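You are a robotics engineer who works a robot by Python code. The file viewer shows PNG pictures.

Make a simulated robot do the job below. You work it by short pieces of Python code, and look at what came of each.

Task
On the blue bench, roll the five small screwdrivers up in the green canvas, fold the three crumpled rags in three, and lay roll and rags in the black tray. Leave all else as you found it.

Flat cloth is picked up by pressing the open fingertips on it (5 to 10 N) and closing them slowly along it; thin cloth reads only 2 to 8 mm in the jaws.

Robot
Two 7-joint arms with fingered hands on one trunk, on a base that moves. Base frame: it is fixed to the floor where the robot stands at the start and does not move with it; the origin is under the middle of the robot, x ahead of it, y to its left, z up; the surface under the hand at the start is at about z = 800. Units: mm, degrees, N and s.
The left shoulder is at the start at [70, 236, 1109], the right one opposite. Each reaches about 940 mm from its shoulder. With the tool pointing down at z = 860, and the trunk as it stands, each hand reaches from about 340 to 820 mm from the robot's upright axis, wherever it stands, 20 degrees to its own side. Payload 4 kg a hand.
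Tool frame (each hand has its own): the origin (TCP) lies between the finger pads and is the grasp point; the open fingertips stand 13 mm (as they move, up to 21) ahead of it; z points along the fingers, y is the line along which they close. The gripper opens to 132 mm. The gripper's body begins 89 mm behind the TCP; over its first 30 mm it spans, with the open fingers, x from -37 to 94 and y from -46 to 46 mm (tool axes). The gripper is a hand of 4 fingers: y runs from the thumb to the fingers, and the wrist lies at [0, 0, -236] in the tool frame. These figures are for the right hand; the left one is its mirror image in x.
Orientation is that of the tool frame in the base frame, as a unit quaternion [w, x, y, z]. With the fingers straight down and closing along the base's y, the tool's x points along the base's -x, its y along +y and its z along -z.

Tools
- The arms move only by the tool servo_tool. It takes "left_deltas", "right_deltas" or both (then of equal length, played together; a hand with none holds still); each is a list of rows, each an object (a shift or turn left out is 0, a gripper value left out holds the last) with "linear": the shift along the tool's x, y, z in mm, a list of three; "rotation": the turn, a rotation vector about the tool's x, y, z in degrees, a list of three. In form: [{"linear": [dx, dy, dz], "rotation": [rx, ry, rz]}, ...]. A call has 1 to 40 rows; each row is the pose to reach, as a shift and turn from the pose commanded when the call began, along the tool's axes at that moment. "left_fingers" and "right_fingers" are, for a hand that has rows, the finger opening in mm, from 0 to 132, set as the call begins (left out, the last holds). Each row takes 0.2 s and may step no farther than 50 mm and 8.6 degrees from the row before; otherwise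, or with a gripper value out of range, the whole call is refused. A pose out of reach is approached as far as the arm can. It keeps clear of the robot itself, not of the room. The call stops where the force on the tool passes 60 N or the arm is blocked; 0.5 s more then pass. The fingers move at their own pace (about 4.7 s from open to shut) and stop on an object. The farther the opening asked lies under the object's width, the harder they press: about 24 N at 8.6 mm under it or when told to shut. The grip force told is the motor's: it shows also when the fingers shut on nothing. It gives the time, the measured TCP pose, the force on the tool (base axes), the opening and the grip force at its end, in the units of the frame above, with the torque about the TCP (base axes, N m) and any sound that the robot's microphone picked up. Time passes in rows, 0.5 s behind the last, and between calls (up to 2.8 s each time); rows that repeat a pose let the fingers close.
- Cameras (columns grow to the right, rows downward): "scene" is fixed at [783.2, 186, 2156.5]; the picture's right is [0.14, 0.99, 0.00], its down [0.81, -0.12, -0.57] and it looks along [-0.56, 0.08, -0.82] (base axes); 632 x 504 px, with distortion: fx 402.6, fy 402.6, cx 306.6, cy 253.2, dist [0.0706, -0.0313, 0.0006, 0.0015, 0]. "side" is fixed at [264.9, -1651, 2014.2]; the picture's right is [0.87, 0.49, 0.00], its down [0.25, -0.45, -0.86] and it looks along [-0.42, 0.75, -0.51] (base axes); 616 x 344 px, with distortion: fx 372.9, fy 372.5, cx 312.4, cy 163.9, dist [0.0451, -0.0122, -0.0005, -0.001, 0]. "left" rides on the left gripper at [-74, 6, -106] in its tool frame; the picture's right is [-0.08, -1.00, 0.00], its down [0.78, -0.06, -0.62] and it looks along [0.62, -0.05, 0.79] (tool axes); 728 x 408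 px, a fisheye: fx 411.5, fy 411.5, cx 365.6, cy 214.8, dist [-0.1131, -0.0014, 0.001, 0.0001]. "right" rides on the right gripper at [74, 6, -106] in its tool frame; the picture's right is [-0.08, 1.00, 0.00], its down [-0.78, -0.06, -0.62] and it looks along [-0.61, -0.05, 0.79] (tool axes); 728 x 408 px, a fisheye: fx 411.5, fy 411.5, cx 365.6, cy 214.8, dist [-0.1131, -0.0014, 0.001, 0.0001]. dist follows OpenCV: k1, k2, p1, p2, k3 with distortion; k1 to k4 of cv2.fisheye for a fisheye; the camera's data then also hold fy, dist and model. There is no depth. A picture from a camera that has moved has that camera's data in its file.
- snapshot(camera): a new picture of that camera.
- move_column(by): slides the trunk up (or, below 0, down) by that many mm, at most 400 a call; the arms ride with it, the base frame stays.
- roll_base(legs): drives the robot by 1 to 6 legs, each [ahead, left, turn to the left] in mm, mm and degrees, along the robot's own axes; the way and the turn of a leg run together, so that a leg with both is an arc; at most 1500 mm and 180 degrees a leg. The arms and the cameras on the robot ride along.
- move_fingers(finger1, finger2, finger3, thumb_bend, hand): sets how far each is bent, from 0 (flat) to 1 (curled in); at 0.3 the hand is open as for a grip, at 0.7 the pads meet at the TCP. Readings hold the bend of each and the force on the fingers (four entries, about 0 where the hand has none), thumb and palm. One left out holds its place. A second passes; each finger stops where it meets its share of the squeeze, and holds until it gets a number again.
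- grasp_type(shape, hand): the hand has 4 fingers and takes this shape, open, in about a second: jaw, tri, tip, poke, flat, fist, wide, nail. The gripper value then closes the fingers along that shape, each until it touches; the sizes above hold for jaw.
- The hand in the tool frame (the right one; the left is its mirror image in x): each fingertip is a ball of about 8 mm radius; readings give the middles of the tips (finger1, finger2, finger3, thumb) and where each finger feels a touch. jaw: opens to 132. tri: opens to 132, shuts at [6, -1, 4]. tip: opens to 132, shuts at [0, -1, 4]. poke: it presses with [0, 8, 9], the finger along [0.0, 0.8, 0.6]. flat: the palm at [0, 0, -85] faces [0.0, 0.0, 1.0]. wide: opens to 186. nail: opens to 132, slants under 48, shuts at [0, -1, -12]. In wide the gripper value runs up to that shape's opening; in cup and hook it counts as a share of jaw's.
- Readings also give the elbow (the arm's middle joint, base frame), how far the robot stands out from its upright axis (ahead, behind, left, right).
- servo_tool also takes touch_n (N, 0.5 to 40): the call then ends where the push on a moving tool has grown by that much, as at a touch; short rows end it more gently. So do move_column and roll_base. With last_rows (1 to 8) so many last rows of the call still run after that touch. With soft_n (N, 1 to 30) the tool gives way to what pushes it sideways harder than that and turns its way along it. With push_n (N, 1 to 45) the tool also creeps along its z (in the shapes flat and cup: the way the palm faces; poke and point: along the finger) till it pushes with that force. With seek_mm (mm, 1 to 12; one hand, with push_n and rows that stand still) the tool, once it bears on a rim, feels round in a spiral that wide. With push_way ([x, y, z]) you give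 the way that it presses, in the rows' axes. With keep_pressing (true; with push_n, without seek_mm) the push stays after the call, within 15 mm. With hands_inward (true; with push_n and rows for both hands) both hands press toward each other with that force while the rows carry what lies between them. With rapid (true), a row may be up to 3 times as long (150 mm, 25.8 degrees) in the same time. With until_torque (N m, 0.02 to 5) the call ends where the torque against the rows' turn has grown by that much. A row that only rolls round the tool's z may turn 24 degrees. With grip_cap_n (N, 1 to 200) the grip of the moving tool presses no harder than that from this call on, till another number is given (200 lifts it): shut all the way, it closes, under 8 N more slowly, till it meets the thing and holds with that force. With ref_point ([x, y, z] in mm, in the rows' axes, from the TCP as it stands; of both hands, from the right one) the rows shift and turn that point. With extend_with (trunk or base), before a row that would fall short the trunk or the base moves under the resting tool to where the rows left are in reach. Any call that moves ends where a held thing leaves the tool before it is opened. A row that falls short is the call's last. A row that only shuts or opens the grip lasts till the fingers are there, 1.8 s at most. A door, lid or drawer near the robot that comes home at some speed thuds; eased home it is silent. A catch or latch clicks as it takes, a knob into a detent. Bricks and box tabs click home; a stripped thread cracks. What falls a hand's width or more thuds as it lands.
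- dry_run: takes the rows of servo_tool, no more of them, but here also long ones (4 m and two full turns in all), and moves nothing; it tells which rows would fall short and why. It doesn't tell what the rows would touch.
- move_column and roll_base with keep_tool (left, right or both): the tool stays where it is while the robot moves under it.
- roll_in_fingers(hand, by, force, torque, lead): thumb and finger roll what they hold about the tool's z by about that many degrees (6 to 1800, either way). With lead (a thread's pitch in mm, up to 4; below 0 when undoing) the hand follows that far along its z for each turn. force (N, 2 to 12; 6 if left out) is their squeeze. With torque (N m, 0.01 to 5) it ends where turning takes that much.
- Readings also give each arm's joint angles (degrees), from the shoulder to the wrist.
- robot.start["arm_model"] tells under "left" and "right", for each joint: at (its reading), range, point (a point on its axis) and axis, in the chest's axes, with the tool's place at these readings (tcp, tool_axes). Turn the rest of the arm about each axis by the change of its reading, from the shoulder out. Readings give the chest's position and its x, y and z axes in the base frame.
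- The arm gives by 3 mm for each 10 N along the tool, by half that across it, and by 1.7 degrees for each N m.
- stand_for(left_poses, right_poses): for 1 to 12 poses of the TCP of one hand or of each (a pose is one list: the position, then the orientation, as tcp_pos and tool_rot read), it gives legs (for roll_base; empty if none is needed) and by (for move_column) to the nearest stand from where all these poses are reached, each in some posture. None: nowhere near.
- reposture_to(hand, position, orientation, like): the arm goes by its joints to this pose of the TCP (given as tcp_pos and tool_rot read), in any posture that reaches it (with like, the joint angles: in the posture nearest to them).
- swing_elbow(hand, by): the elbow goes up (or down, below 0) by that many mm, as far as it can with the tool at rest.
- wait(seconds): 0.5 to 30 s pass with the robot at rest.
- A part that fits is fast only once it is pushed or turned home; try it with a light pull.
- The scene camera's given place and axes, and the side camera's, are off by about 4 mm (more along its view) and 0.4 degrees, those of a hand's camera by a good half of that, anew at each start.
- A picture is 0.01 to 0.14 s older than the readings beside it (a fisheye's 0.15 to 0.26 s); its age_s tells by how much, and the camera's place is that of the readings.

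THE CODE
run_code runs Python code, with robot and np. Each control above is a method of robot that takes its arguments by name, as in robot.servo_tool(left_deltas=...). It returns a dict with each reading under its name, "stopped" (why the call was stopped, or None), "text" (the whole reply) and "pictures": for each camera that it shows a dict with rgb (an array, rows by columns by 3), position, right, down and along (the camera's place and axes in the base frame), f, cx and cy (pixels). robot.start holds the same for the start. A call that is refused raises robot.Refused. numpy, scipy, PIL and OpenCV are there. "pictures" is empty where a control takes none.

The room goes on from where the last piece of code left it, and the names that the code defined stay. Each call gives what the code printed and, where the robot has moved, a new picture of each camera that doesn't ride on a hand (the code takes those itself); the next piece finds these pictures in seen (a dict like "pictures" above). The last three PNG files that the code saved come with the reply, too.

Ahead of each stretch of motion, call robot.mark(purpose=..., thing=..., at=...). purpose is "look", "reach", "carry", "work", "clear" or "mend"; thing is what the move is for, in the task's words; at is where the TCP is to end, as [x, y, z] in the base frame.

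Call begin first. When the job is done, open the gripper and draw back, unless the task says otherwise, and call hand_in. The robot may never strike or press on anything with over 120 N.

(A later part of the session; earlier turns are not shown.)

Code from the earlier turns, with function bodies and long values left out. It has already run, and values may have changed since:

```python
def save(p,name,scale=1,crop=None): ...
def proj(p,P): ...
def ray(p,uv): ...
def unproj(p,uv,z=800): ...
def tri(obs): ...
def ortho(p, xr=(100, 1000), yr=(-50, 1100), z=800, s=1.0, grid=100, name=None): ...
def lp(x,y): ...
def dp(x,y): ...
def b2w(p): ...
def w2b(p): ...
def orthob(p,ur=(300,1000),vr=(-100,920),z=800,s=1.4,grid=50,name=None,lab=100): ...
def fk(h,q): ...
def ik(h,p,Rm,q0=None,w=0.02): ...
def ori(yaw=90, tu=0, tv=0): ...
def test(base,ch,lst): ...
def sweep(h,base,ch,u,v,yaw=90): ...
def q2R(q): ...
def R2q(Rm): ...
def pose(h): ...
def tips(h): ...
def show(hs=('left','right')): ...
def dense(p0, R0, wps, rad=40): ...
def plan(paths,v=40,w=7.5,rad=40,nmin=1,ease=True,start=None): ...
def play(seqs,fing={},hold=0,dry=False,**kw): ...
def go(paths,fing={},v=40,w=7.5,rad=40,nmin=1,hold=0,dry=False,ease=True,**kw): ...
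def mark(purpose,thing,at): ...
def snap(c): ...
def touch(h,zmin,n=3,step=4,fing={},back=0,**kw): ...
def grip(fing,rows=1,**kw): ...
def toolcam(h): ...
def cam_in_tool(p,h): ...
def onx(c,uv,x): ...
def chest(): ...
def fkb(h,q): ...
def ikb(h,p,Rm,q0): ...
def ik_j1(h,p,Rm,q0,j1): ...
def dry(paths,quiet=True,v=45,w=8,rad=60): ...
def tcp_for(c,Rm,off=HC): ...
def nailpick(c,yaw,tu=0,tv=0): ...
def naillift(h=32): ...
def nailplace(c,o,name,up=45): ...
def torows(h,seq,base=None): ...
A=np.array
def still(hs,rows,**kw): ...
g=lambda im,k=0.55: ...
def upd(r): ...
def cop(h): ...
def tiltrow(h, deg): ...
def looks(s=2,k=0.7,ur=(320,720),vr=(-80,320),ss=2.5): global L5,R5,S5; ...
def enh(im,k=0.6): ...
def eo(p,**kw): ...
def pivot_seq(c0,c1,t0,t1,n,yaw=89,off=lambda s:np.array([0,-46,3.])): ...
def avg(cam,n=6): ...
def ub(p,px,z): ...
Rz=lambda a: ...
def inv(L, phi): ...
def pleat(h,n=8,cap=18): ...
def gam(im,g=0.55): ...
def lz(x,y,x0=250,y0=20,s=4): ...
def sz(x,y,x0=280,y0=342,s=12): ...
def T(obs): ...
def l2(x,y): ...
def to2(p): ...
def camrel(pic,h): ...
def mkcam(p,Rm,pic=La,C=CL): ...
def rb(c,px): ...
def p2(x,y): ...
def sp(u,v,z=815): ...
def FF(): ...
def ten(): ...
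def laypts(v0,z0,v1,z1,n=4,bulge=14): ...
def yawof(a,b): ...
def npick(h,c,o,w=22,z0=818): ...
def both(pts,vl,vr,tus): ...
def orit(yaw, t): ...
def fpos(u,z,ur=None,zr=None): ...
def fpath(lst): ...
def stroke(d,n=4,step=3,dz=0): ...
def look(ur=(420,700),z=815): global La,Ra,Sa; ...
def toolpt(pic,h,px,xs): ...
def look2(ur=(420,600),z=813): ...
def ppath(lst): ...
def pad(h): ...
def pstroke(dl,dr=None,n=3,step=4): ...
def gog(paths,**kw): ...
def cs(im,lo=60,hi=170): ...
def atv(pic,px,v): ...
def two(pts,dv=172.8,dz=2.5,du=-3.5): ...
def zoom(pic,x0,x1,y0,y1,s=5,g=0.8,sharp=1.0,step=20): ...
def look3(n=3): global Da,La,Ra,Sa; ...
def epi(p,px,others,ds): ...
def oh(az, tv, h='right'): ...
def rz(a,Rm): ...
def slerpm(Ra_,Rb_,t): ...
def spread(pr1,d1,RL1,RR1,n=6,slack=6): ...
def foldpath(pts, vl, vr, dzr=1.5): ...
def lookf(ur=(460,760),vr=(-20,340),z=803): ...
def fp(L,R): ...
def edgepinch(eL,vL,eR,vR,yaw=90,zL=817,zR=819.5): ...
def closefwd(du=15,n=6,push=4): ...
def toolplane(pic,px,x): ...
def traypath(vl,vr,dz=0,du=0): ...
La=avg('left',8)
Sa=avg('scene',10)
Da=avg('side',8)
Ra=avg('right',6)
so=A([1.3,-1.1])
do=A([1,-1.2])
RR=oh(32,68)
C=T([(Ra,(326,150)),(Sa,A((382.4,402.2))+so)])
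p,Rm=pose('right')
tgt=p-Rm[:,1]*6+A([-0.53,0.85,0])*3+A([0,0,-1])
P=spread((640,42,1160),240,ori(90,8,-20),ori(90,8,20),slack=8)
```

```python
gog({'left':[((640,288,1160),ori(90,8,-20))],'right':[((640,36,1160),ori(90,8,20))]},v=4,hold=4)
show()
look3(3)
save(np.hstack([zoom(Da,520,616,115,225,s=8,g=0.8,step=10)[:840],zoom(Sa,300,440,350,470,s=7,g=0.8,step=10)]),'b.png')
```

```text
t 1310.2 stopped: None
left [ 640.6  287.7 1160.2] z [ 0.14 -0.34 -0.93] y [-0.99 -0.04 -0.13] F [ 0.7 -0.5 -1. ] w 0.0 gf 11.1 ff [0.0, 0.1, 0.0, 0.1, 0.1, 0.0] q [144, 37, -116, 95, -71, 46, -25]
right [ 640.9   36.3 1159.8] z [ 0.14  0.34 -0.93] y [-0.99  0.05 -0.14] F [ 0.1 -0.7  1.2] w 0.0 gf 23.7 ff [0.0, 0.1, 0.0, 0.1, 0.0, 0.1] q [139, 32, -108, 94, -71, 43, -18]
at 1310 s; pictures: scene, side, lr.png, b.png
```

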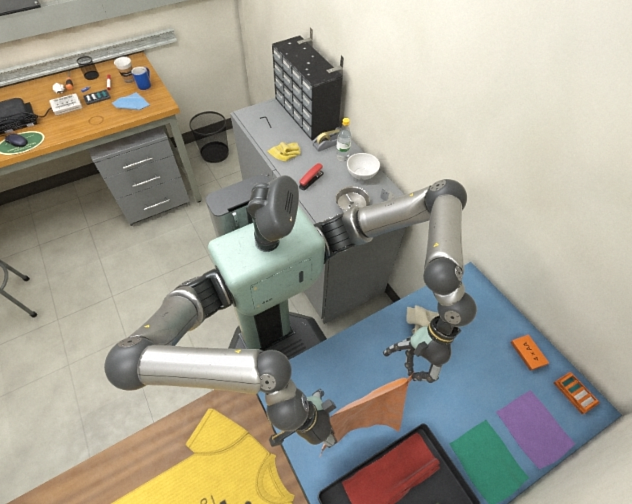

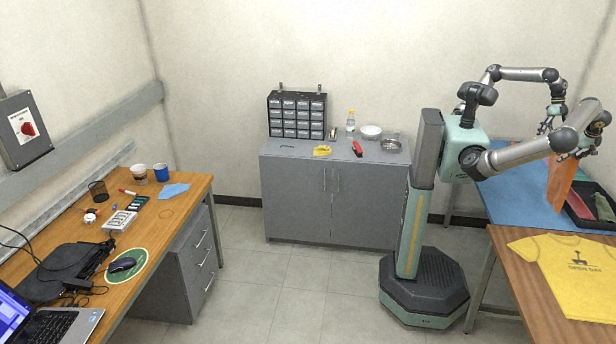

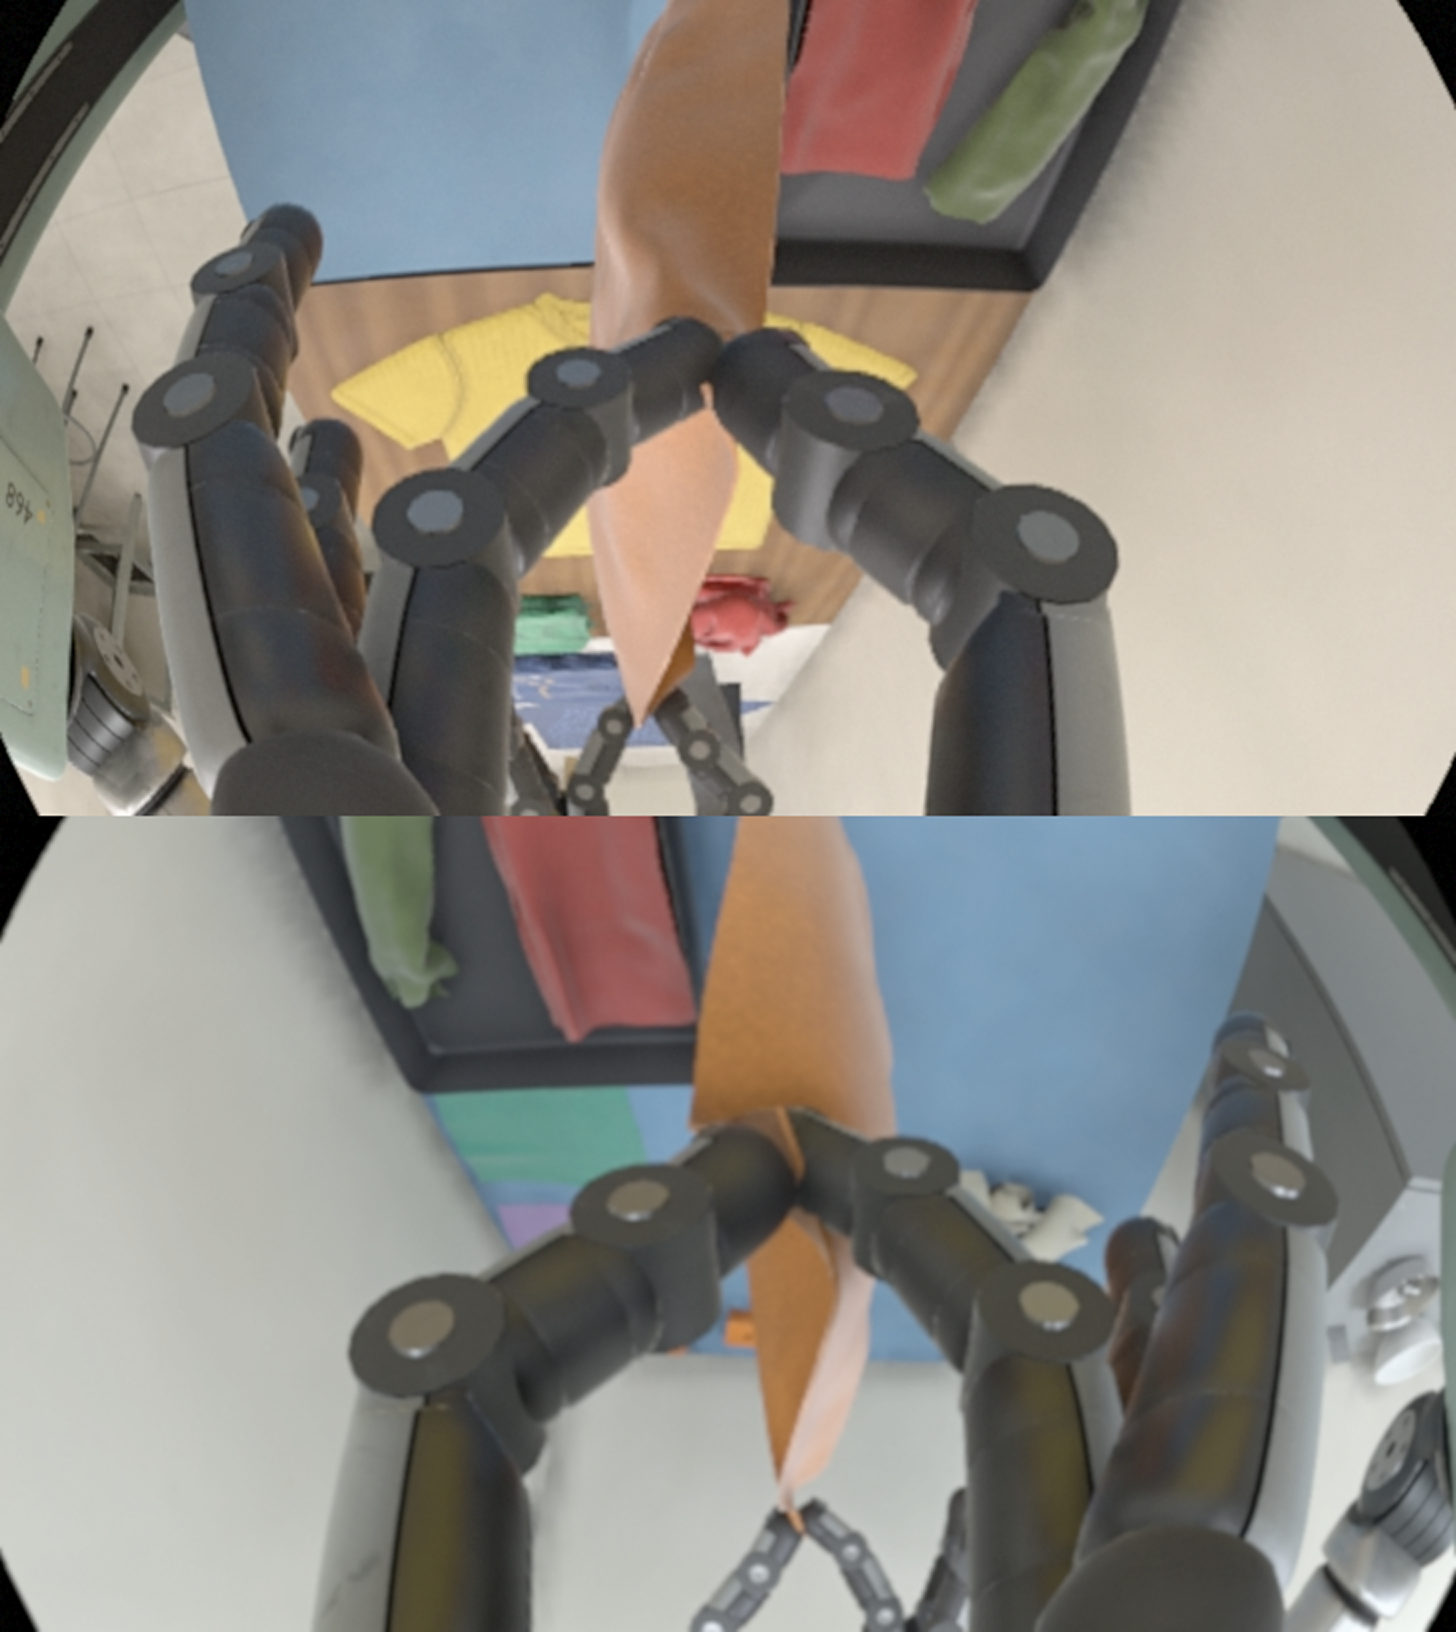

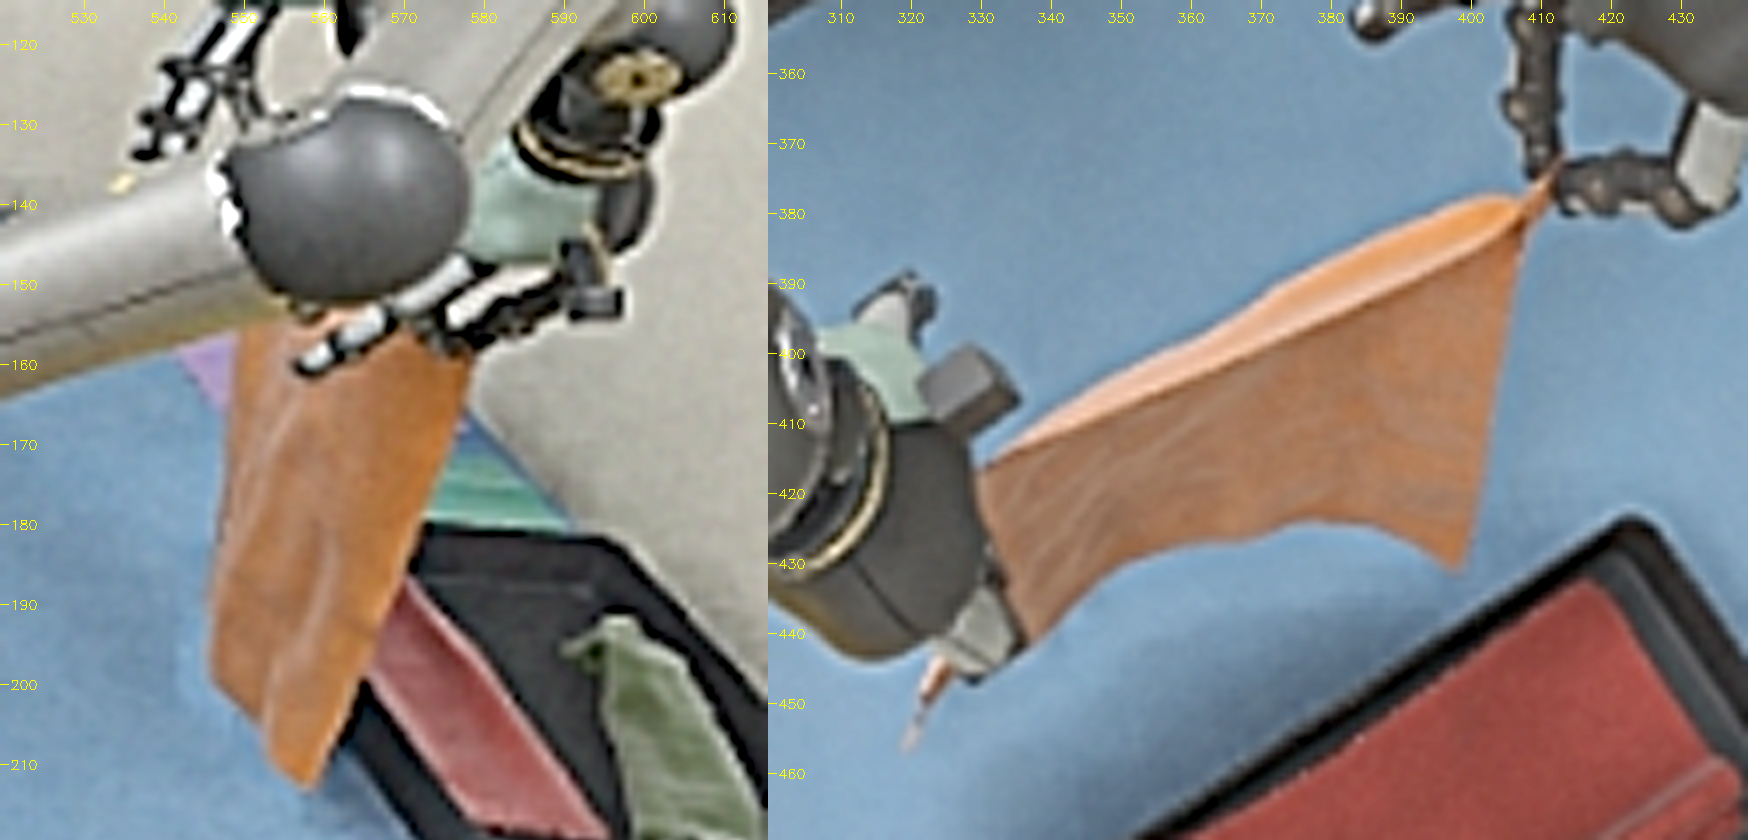

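```python
print(T([(Sa,A((319.5,457))+so),(Da,A((558,213.4))+do)]))
for z in (820,830,840,850): print(z,ub(Sa,A((398.2,431.6))+so,z),ub(Sa,A((372,425))+so,z),ub(Da,A((546,199.5))+do,z))
```

```text
(array([647.6,  21.4, 840. ]), ([array([ 0.1, -0.5]), array([0.3, 0.2])],))
820 [703.4 268.  820. ] [649.8 208.8 820. ] [650.5 168.8 820. ]
830 [704.1 265.2 830. ] [650.9 206.4 830. ] [642.1 153.7 830. ]
840 [704.8 262.4 840. ] [652. 204. 840.] [633.7 138.6 840. ]
850 [705.5 259.5 850. ] [653.1 201.7 850. ] [625.3 123.5 850. ]
at 1310 s; pictures: none, as the robot has not moved
```

```python
mark('work','orange rag',(555,288,1025))
P=foldpath([(648,1135,8,20),(640,1112,8,20),(590,1062,6,20),(552,1025,4,20)],288,36.5,dzr=0)
print(dry(P))
gog(P,v=14,rad=15,hold=3)
show()
lookf(ur=(480,760),vr=(-20,340))
```

```text
(4, 'every row is in reach')
t 1313.7 stopped: None
left [ 551.8  288.6 1024.6] z [ 0.07 -0.34 -0.94] y [-1.   -0.03 -0.06] F [ 0.4 -0.5 -1.1] w 0.0 gf 10.4 ff [0.0, 0.0, 0.0, 0.1, 0.1, 0.1] q [136, 52, -115, 123, -63, 32, -11]
right [ 551.9   36.3 1025. ] z [ 0.07  0.34 -0.94] y [-1.    0.03 -0.07] F [ 0.1 -0.6  1. ] w 0.0 gf 24.0 ff [0.0, 0.0, 0.0, 0.0, 0.0, 0.0] q [129, 44, -106, 122, -63, 29, -3]
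at 1315 s; pictures: scene, side, lr.png, a.png
```

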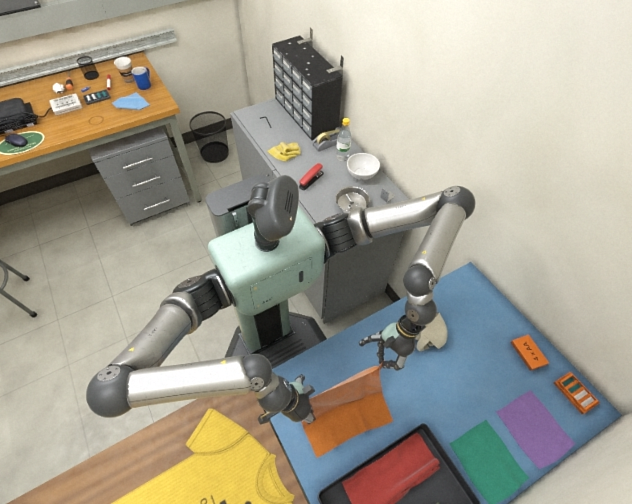

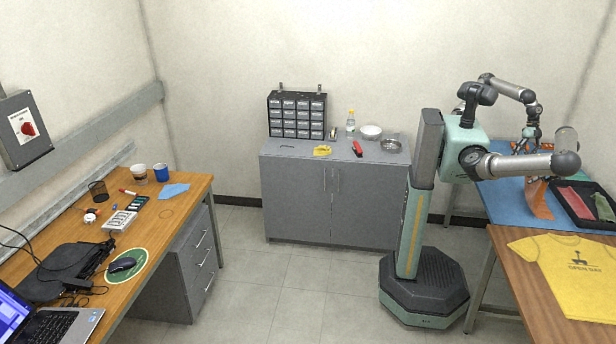

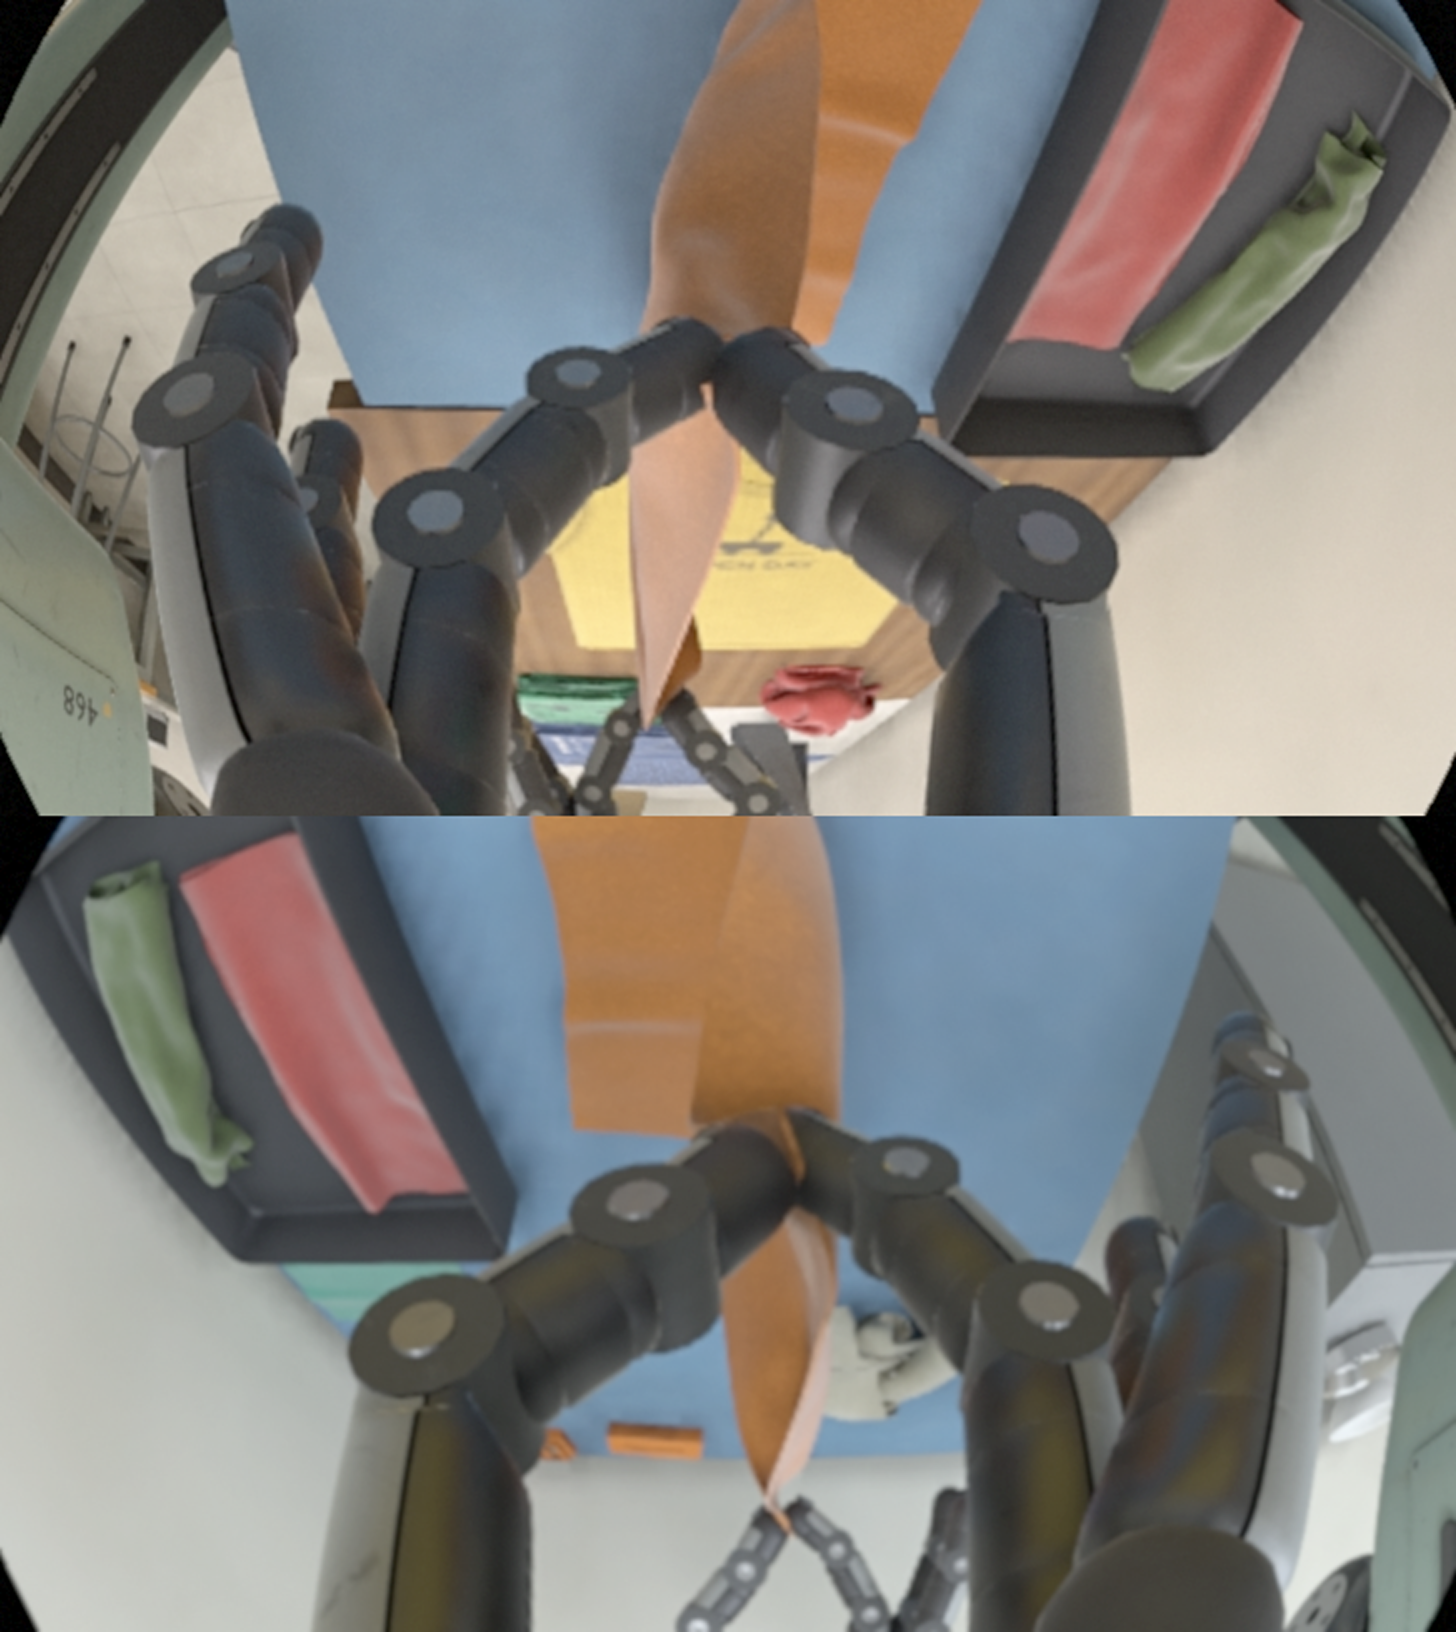

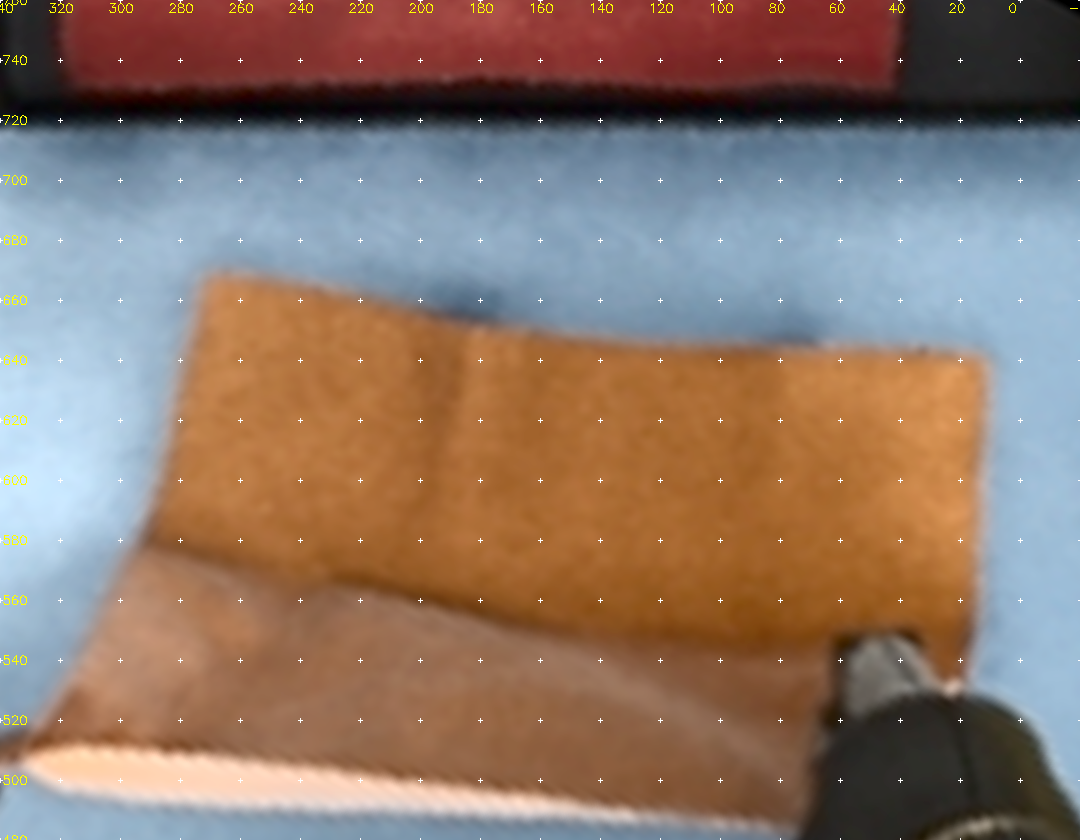

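```python
P=foldpath([(508,1023,2,20)],288,36.5,dzr=0)
gog(P,v=10,hold=2)
lookf(ur=(460,740),vr=(-20,340))
```

```text
at 1317 s; pictures: scene, side, lr.png, a.png
```

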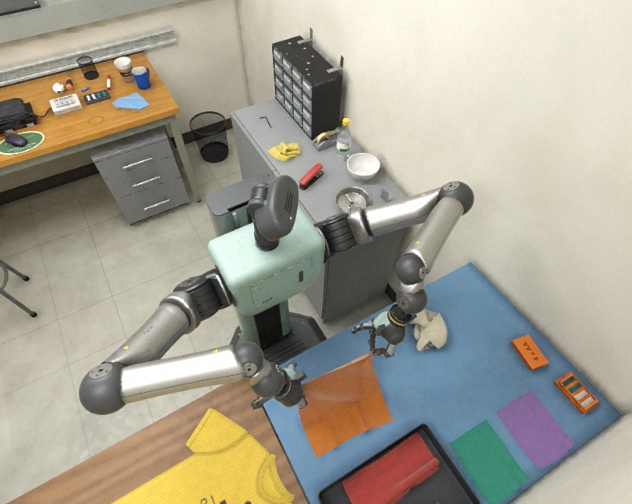

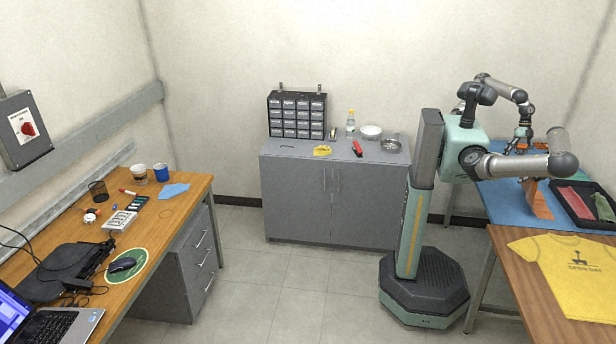

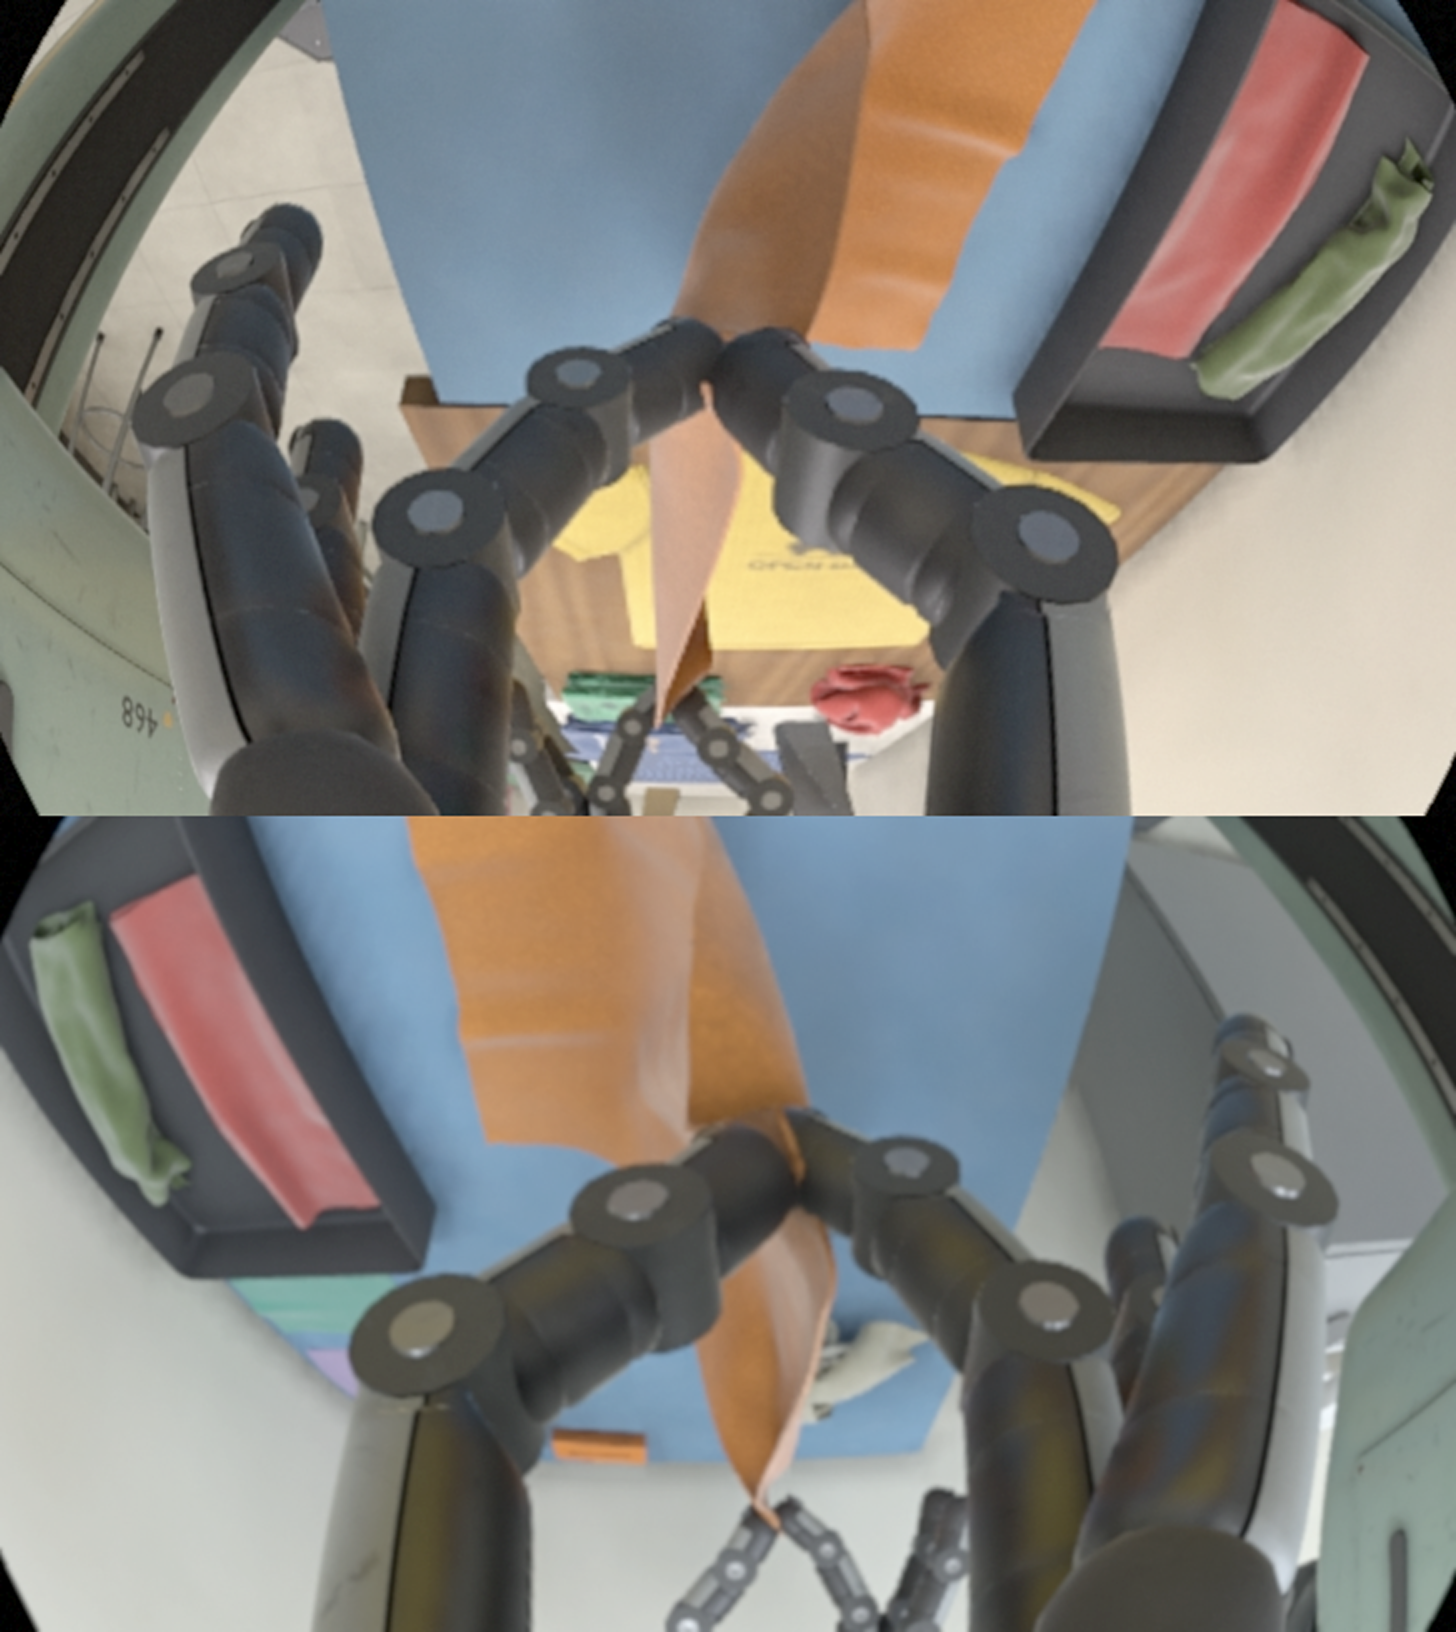

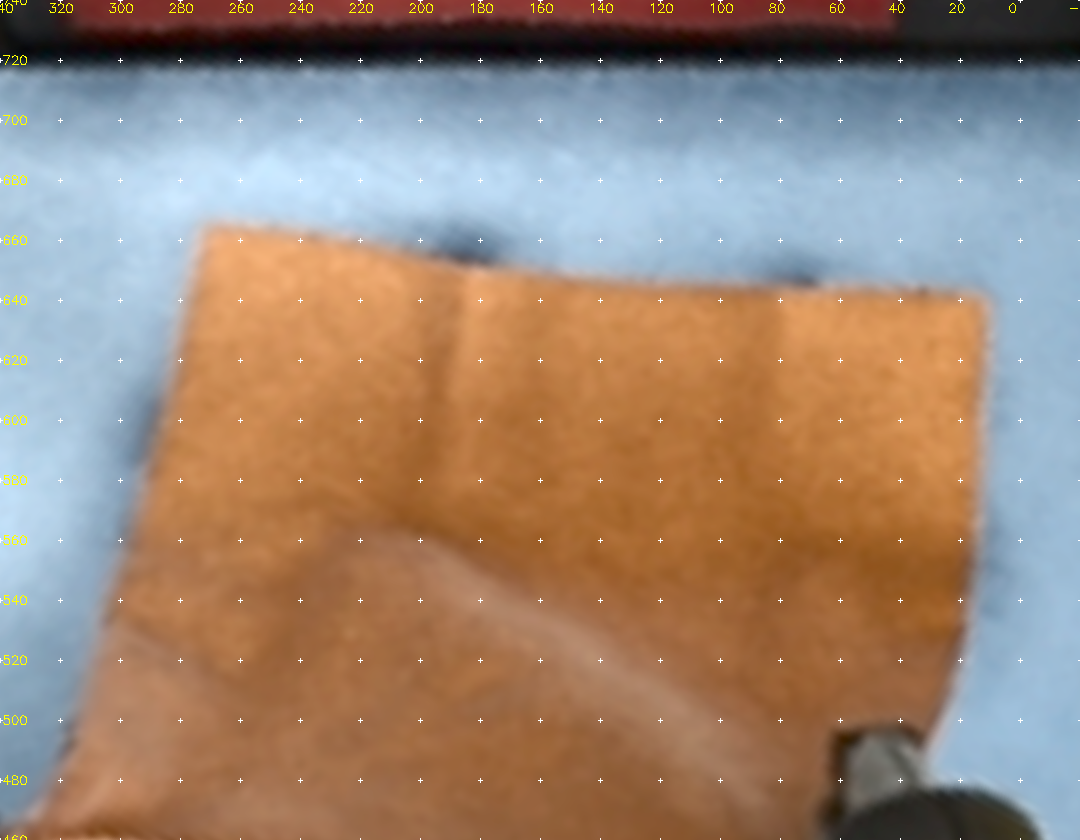

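```python
def skew(org,ang,nl,nr,pts,dzr=0,dsl=0,dsr=0):
    a=np.radians(ang); e=A([np.cos(a),np.sin(a)]); n=A([-np.sin(a),np.cos(a)]); org=A(org,float)
    return {'left':[((*(org+e*(s+dsl)+n*nl),z),rz(ang,ori(90,tu,-tv))) for s,z,tu,tv in pts],
            'right':[((*(org+e*(s+dsr)+n*nr),z+dzr),rz(ang,ori(90,tu,tv))) for s,z,tu,tv in pts]}
P=skew((652,141),-5.5,131,-120,[(-110,1028,3,20),(-86,1024,4,20),(-35,972,4,18),(14,921,4,15)],dzr=1)
print(dry(P))
mark('work','orange rag',P['left'][-1][0])
gog(P,v=13,rad=12,hold=3)
show()
lookf(ur=(460,740),vr=(-20,340))
```

```text
(5, 'every row is in reach')
t 1321.4 stopped: None
left [678.6 270.9 920.9] z [ 0.05 -0.26 -0.96] y [-0.99  0.07 -0.07] F [ 0.4 -0.8 -0.8] w 0.0 gf 10.6 ff [0.0, 0.1, 0.1, 0.0, 0.0, 0.1] q [121, 33, -124, 97, -54, 27, -28]
right [654.2  20.4 922.8] z [ 0.1   0.25 -0.96] y [-0.99  0.11 -0.07] F [ 0.  -0.5  0.8] w 0.0 gf 24.3 ff [0.0, 0.0, 0.0, 0.0, 0.0, 0.0] q [118, 35, -115, 104, -59, 19, -12]
at 1322 s; pictures: scene, side, lr.png, a.png
```

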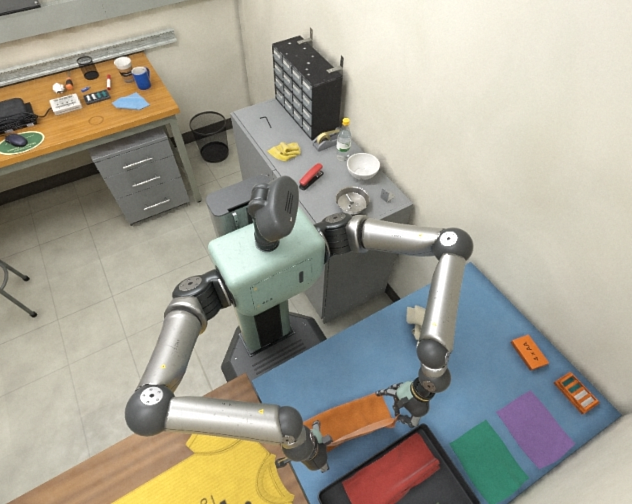

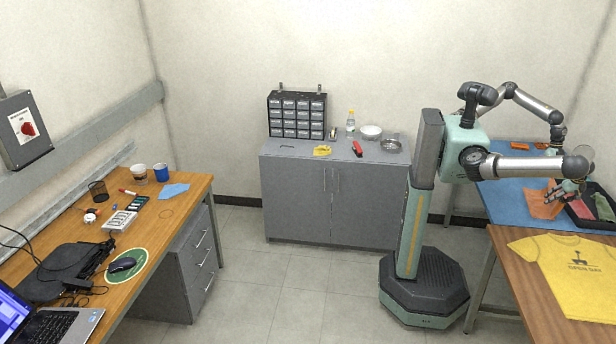

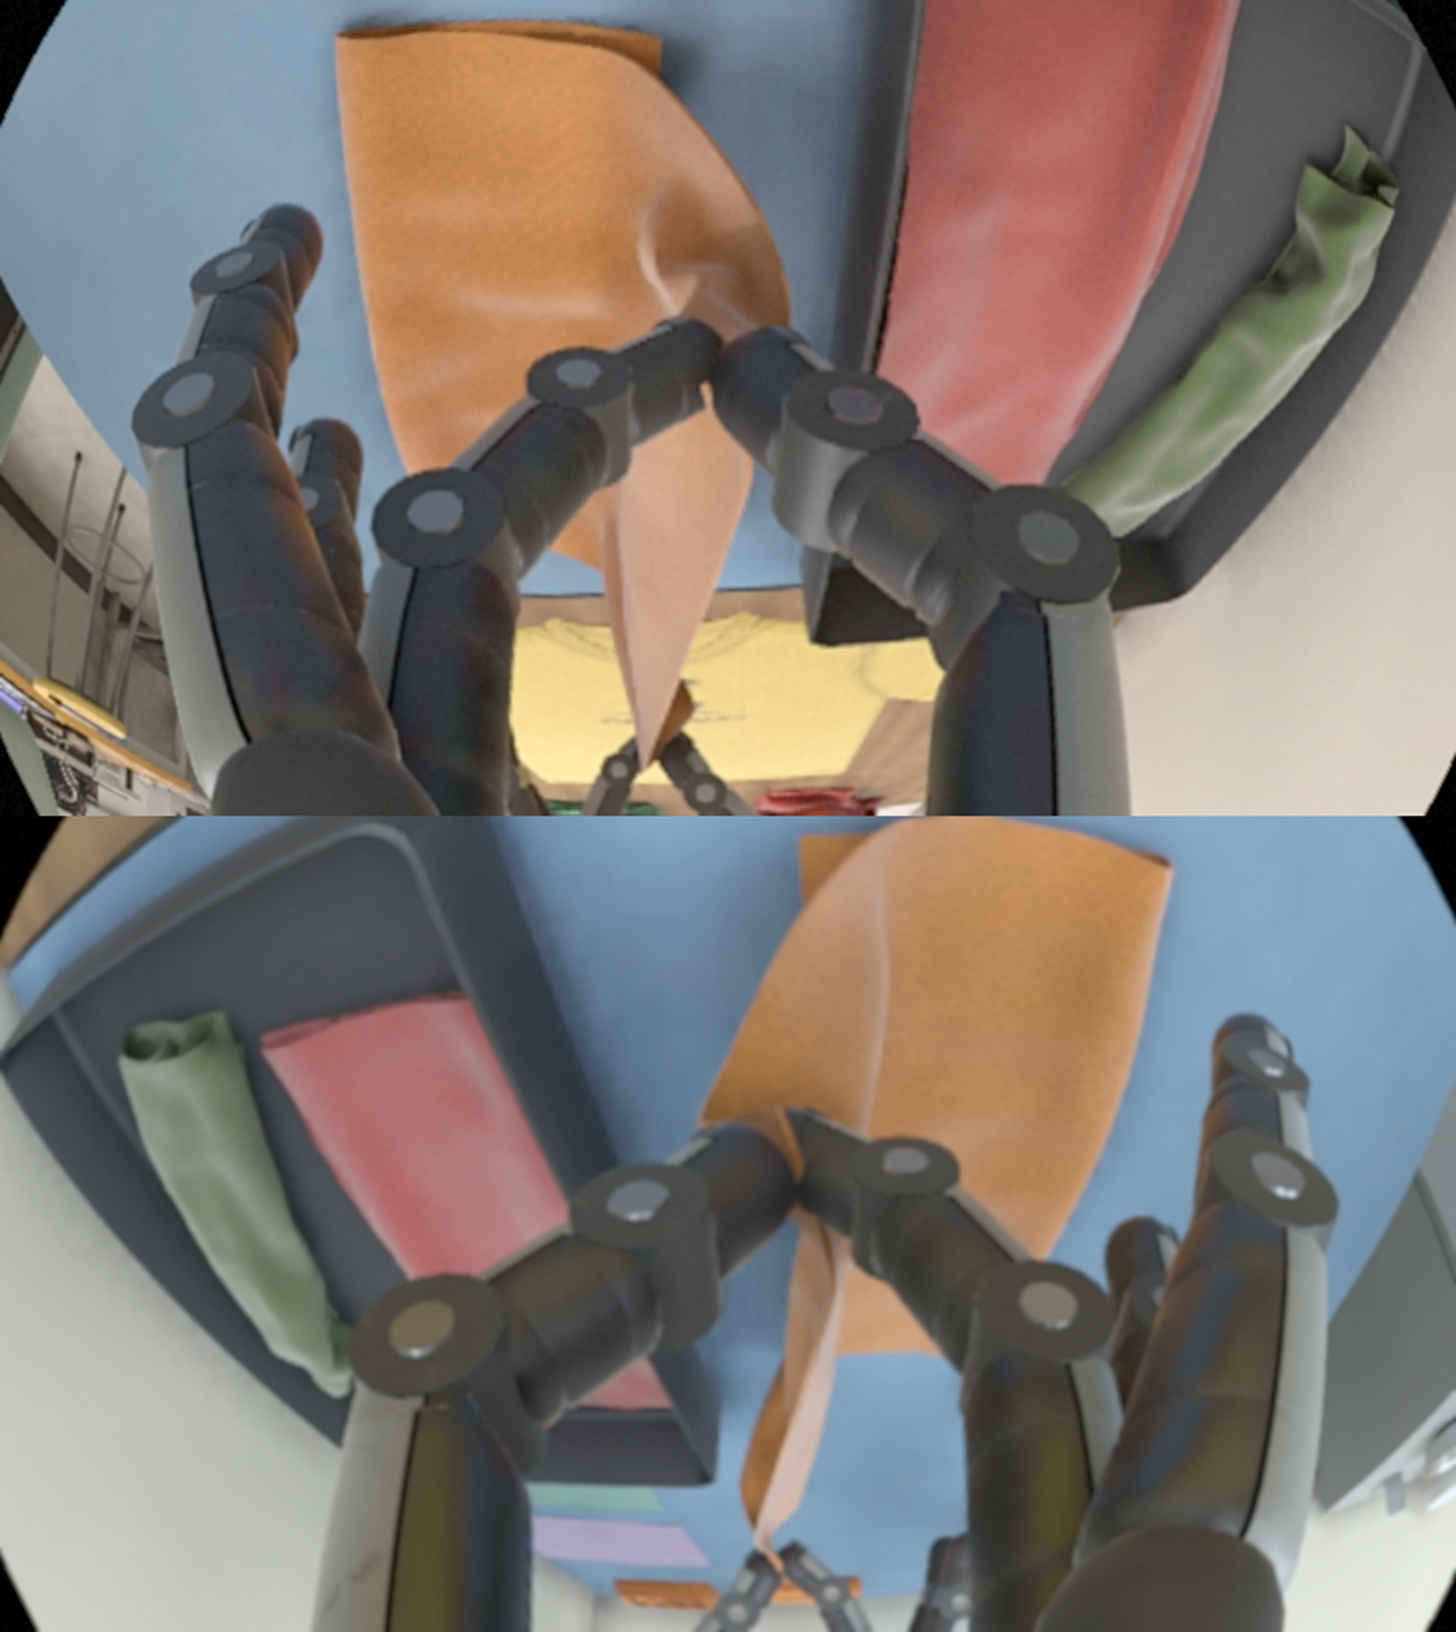

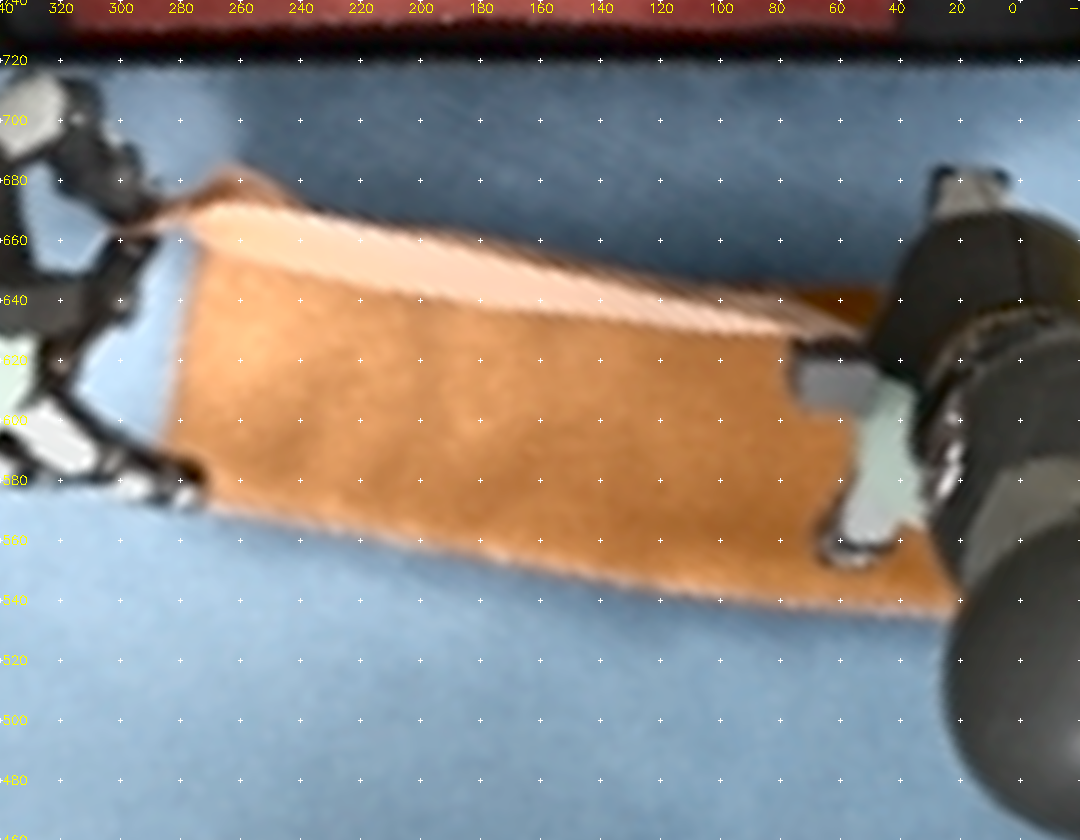

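```python
print(ub(La,(168,18),803),ub(La,(330,19),802),ub(Ra,(586,24),803),ub(Ra,(400,10),802))
oL=lambda tu,tv: rz(-8,ori(90,tu,-tv)); oR=lambda tu,tv: rz(-8,ori(90,tu,tv))
P={'left':[((660,272,908),oL(4,14)),((628,274,866),oL(3,10)),((600,276,829),oL(2,6))],
   'right':[((631,24,908),oR(4,14)),((588,28,866),oR(3,10)),((553,31,831),oR(2,6))]}
print(dry(P))
mark('work','orange rag',(600,276,829))
gog(P,v=10,rad=12,hold=3)
show()
lookf(ur=(460,740),vr=(-20,340))
```

```text
[573.6 292.4 803. ] [665.5 275.  802. ] [530.9  22.1 803. ] [640.6  13.7 802. ]
(4, 'every row is in reach')
t 1326.3 stopped: None
left [599.6 275.8 829.8] z [ 0.01 -0.1  -0.99] y [-0.99  0.13 -0.03] F [ 0.5 -0.5  0. ] w 0.0 gf 11.0 ff [0.0, 0.0, 0.1, 0.0, 0.1, 0.0] q [116, 32, -126, 111, -56, 13, -21]
right [553.3  30.8 831.2] z [ 0.05  0.1  -0.99] y [-0.99  0.15 -0.03] F [ 0.2 -0.2  0.6] w 0.0 gf 23.7 ff [0.0, 0.0, 0.0, 0.1, 0.0, 0.0] q [112, 30, -119, 120, -60, 6, 6]
at 1326 s; pictures: scene, side, lr.png, a.png
```

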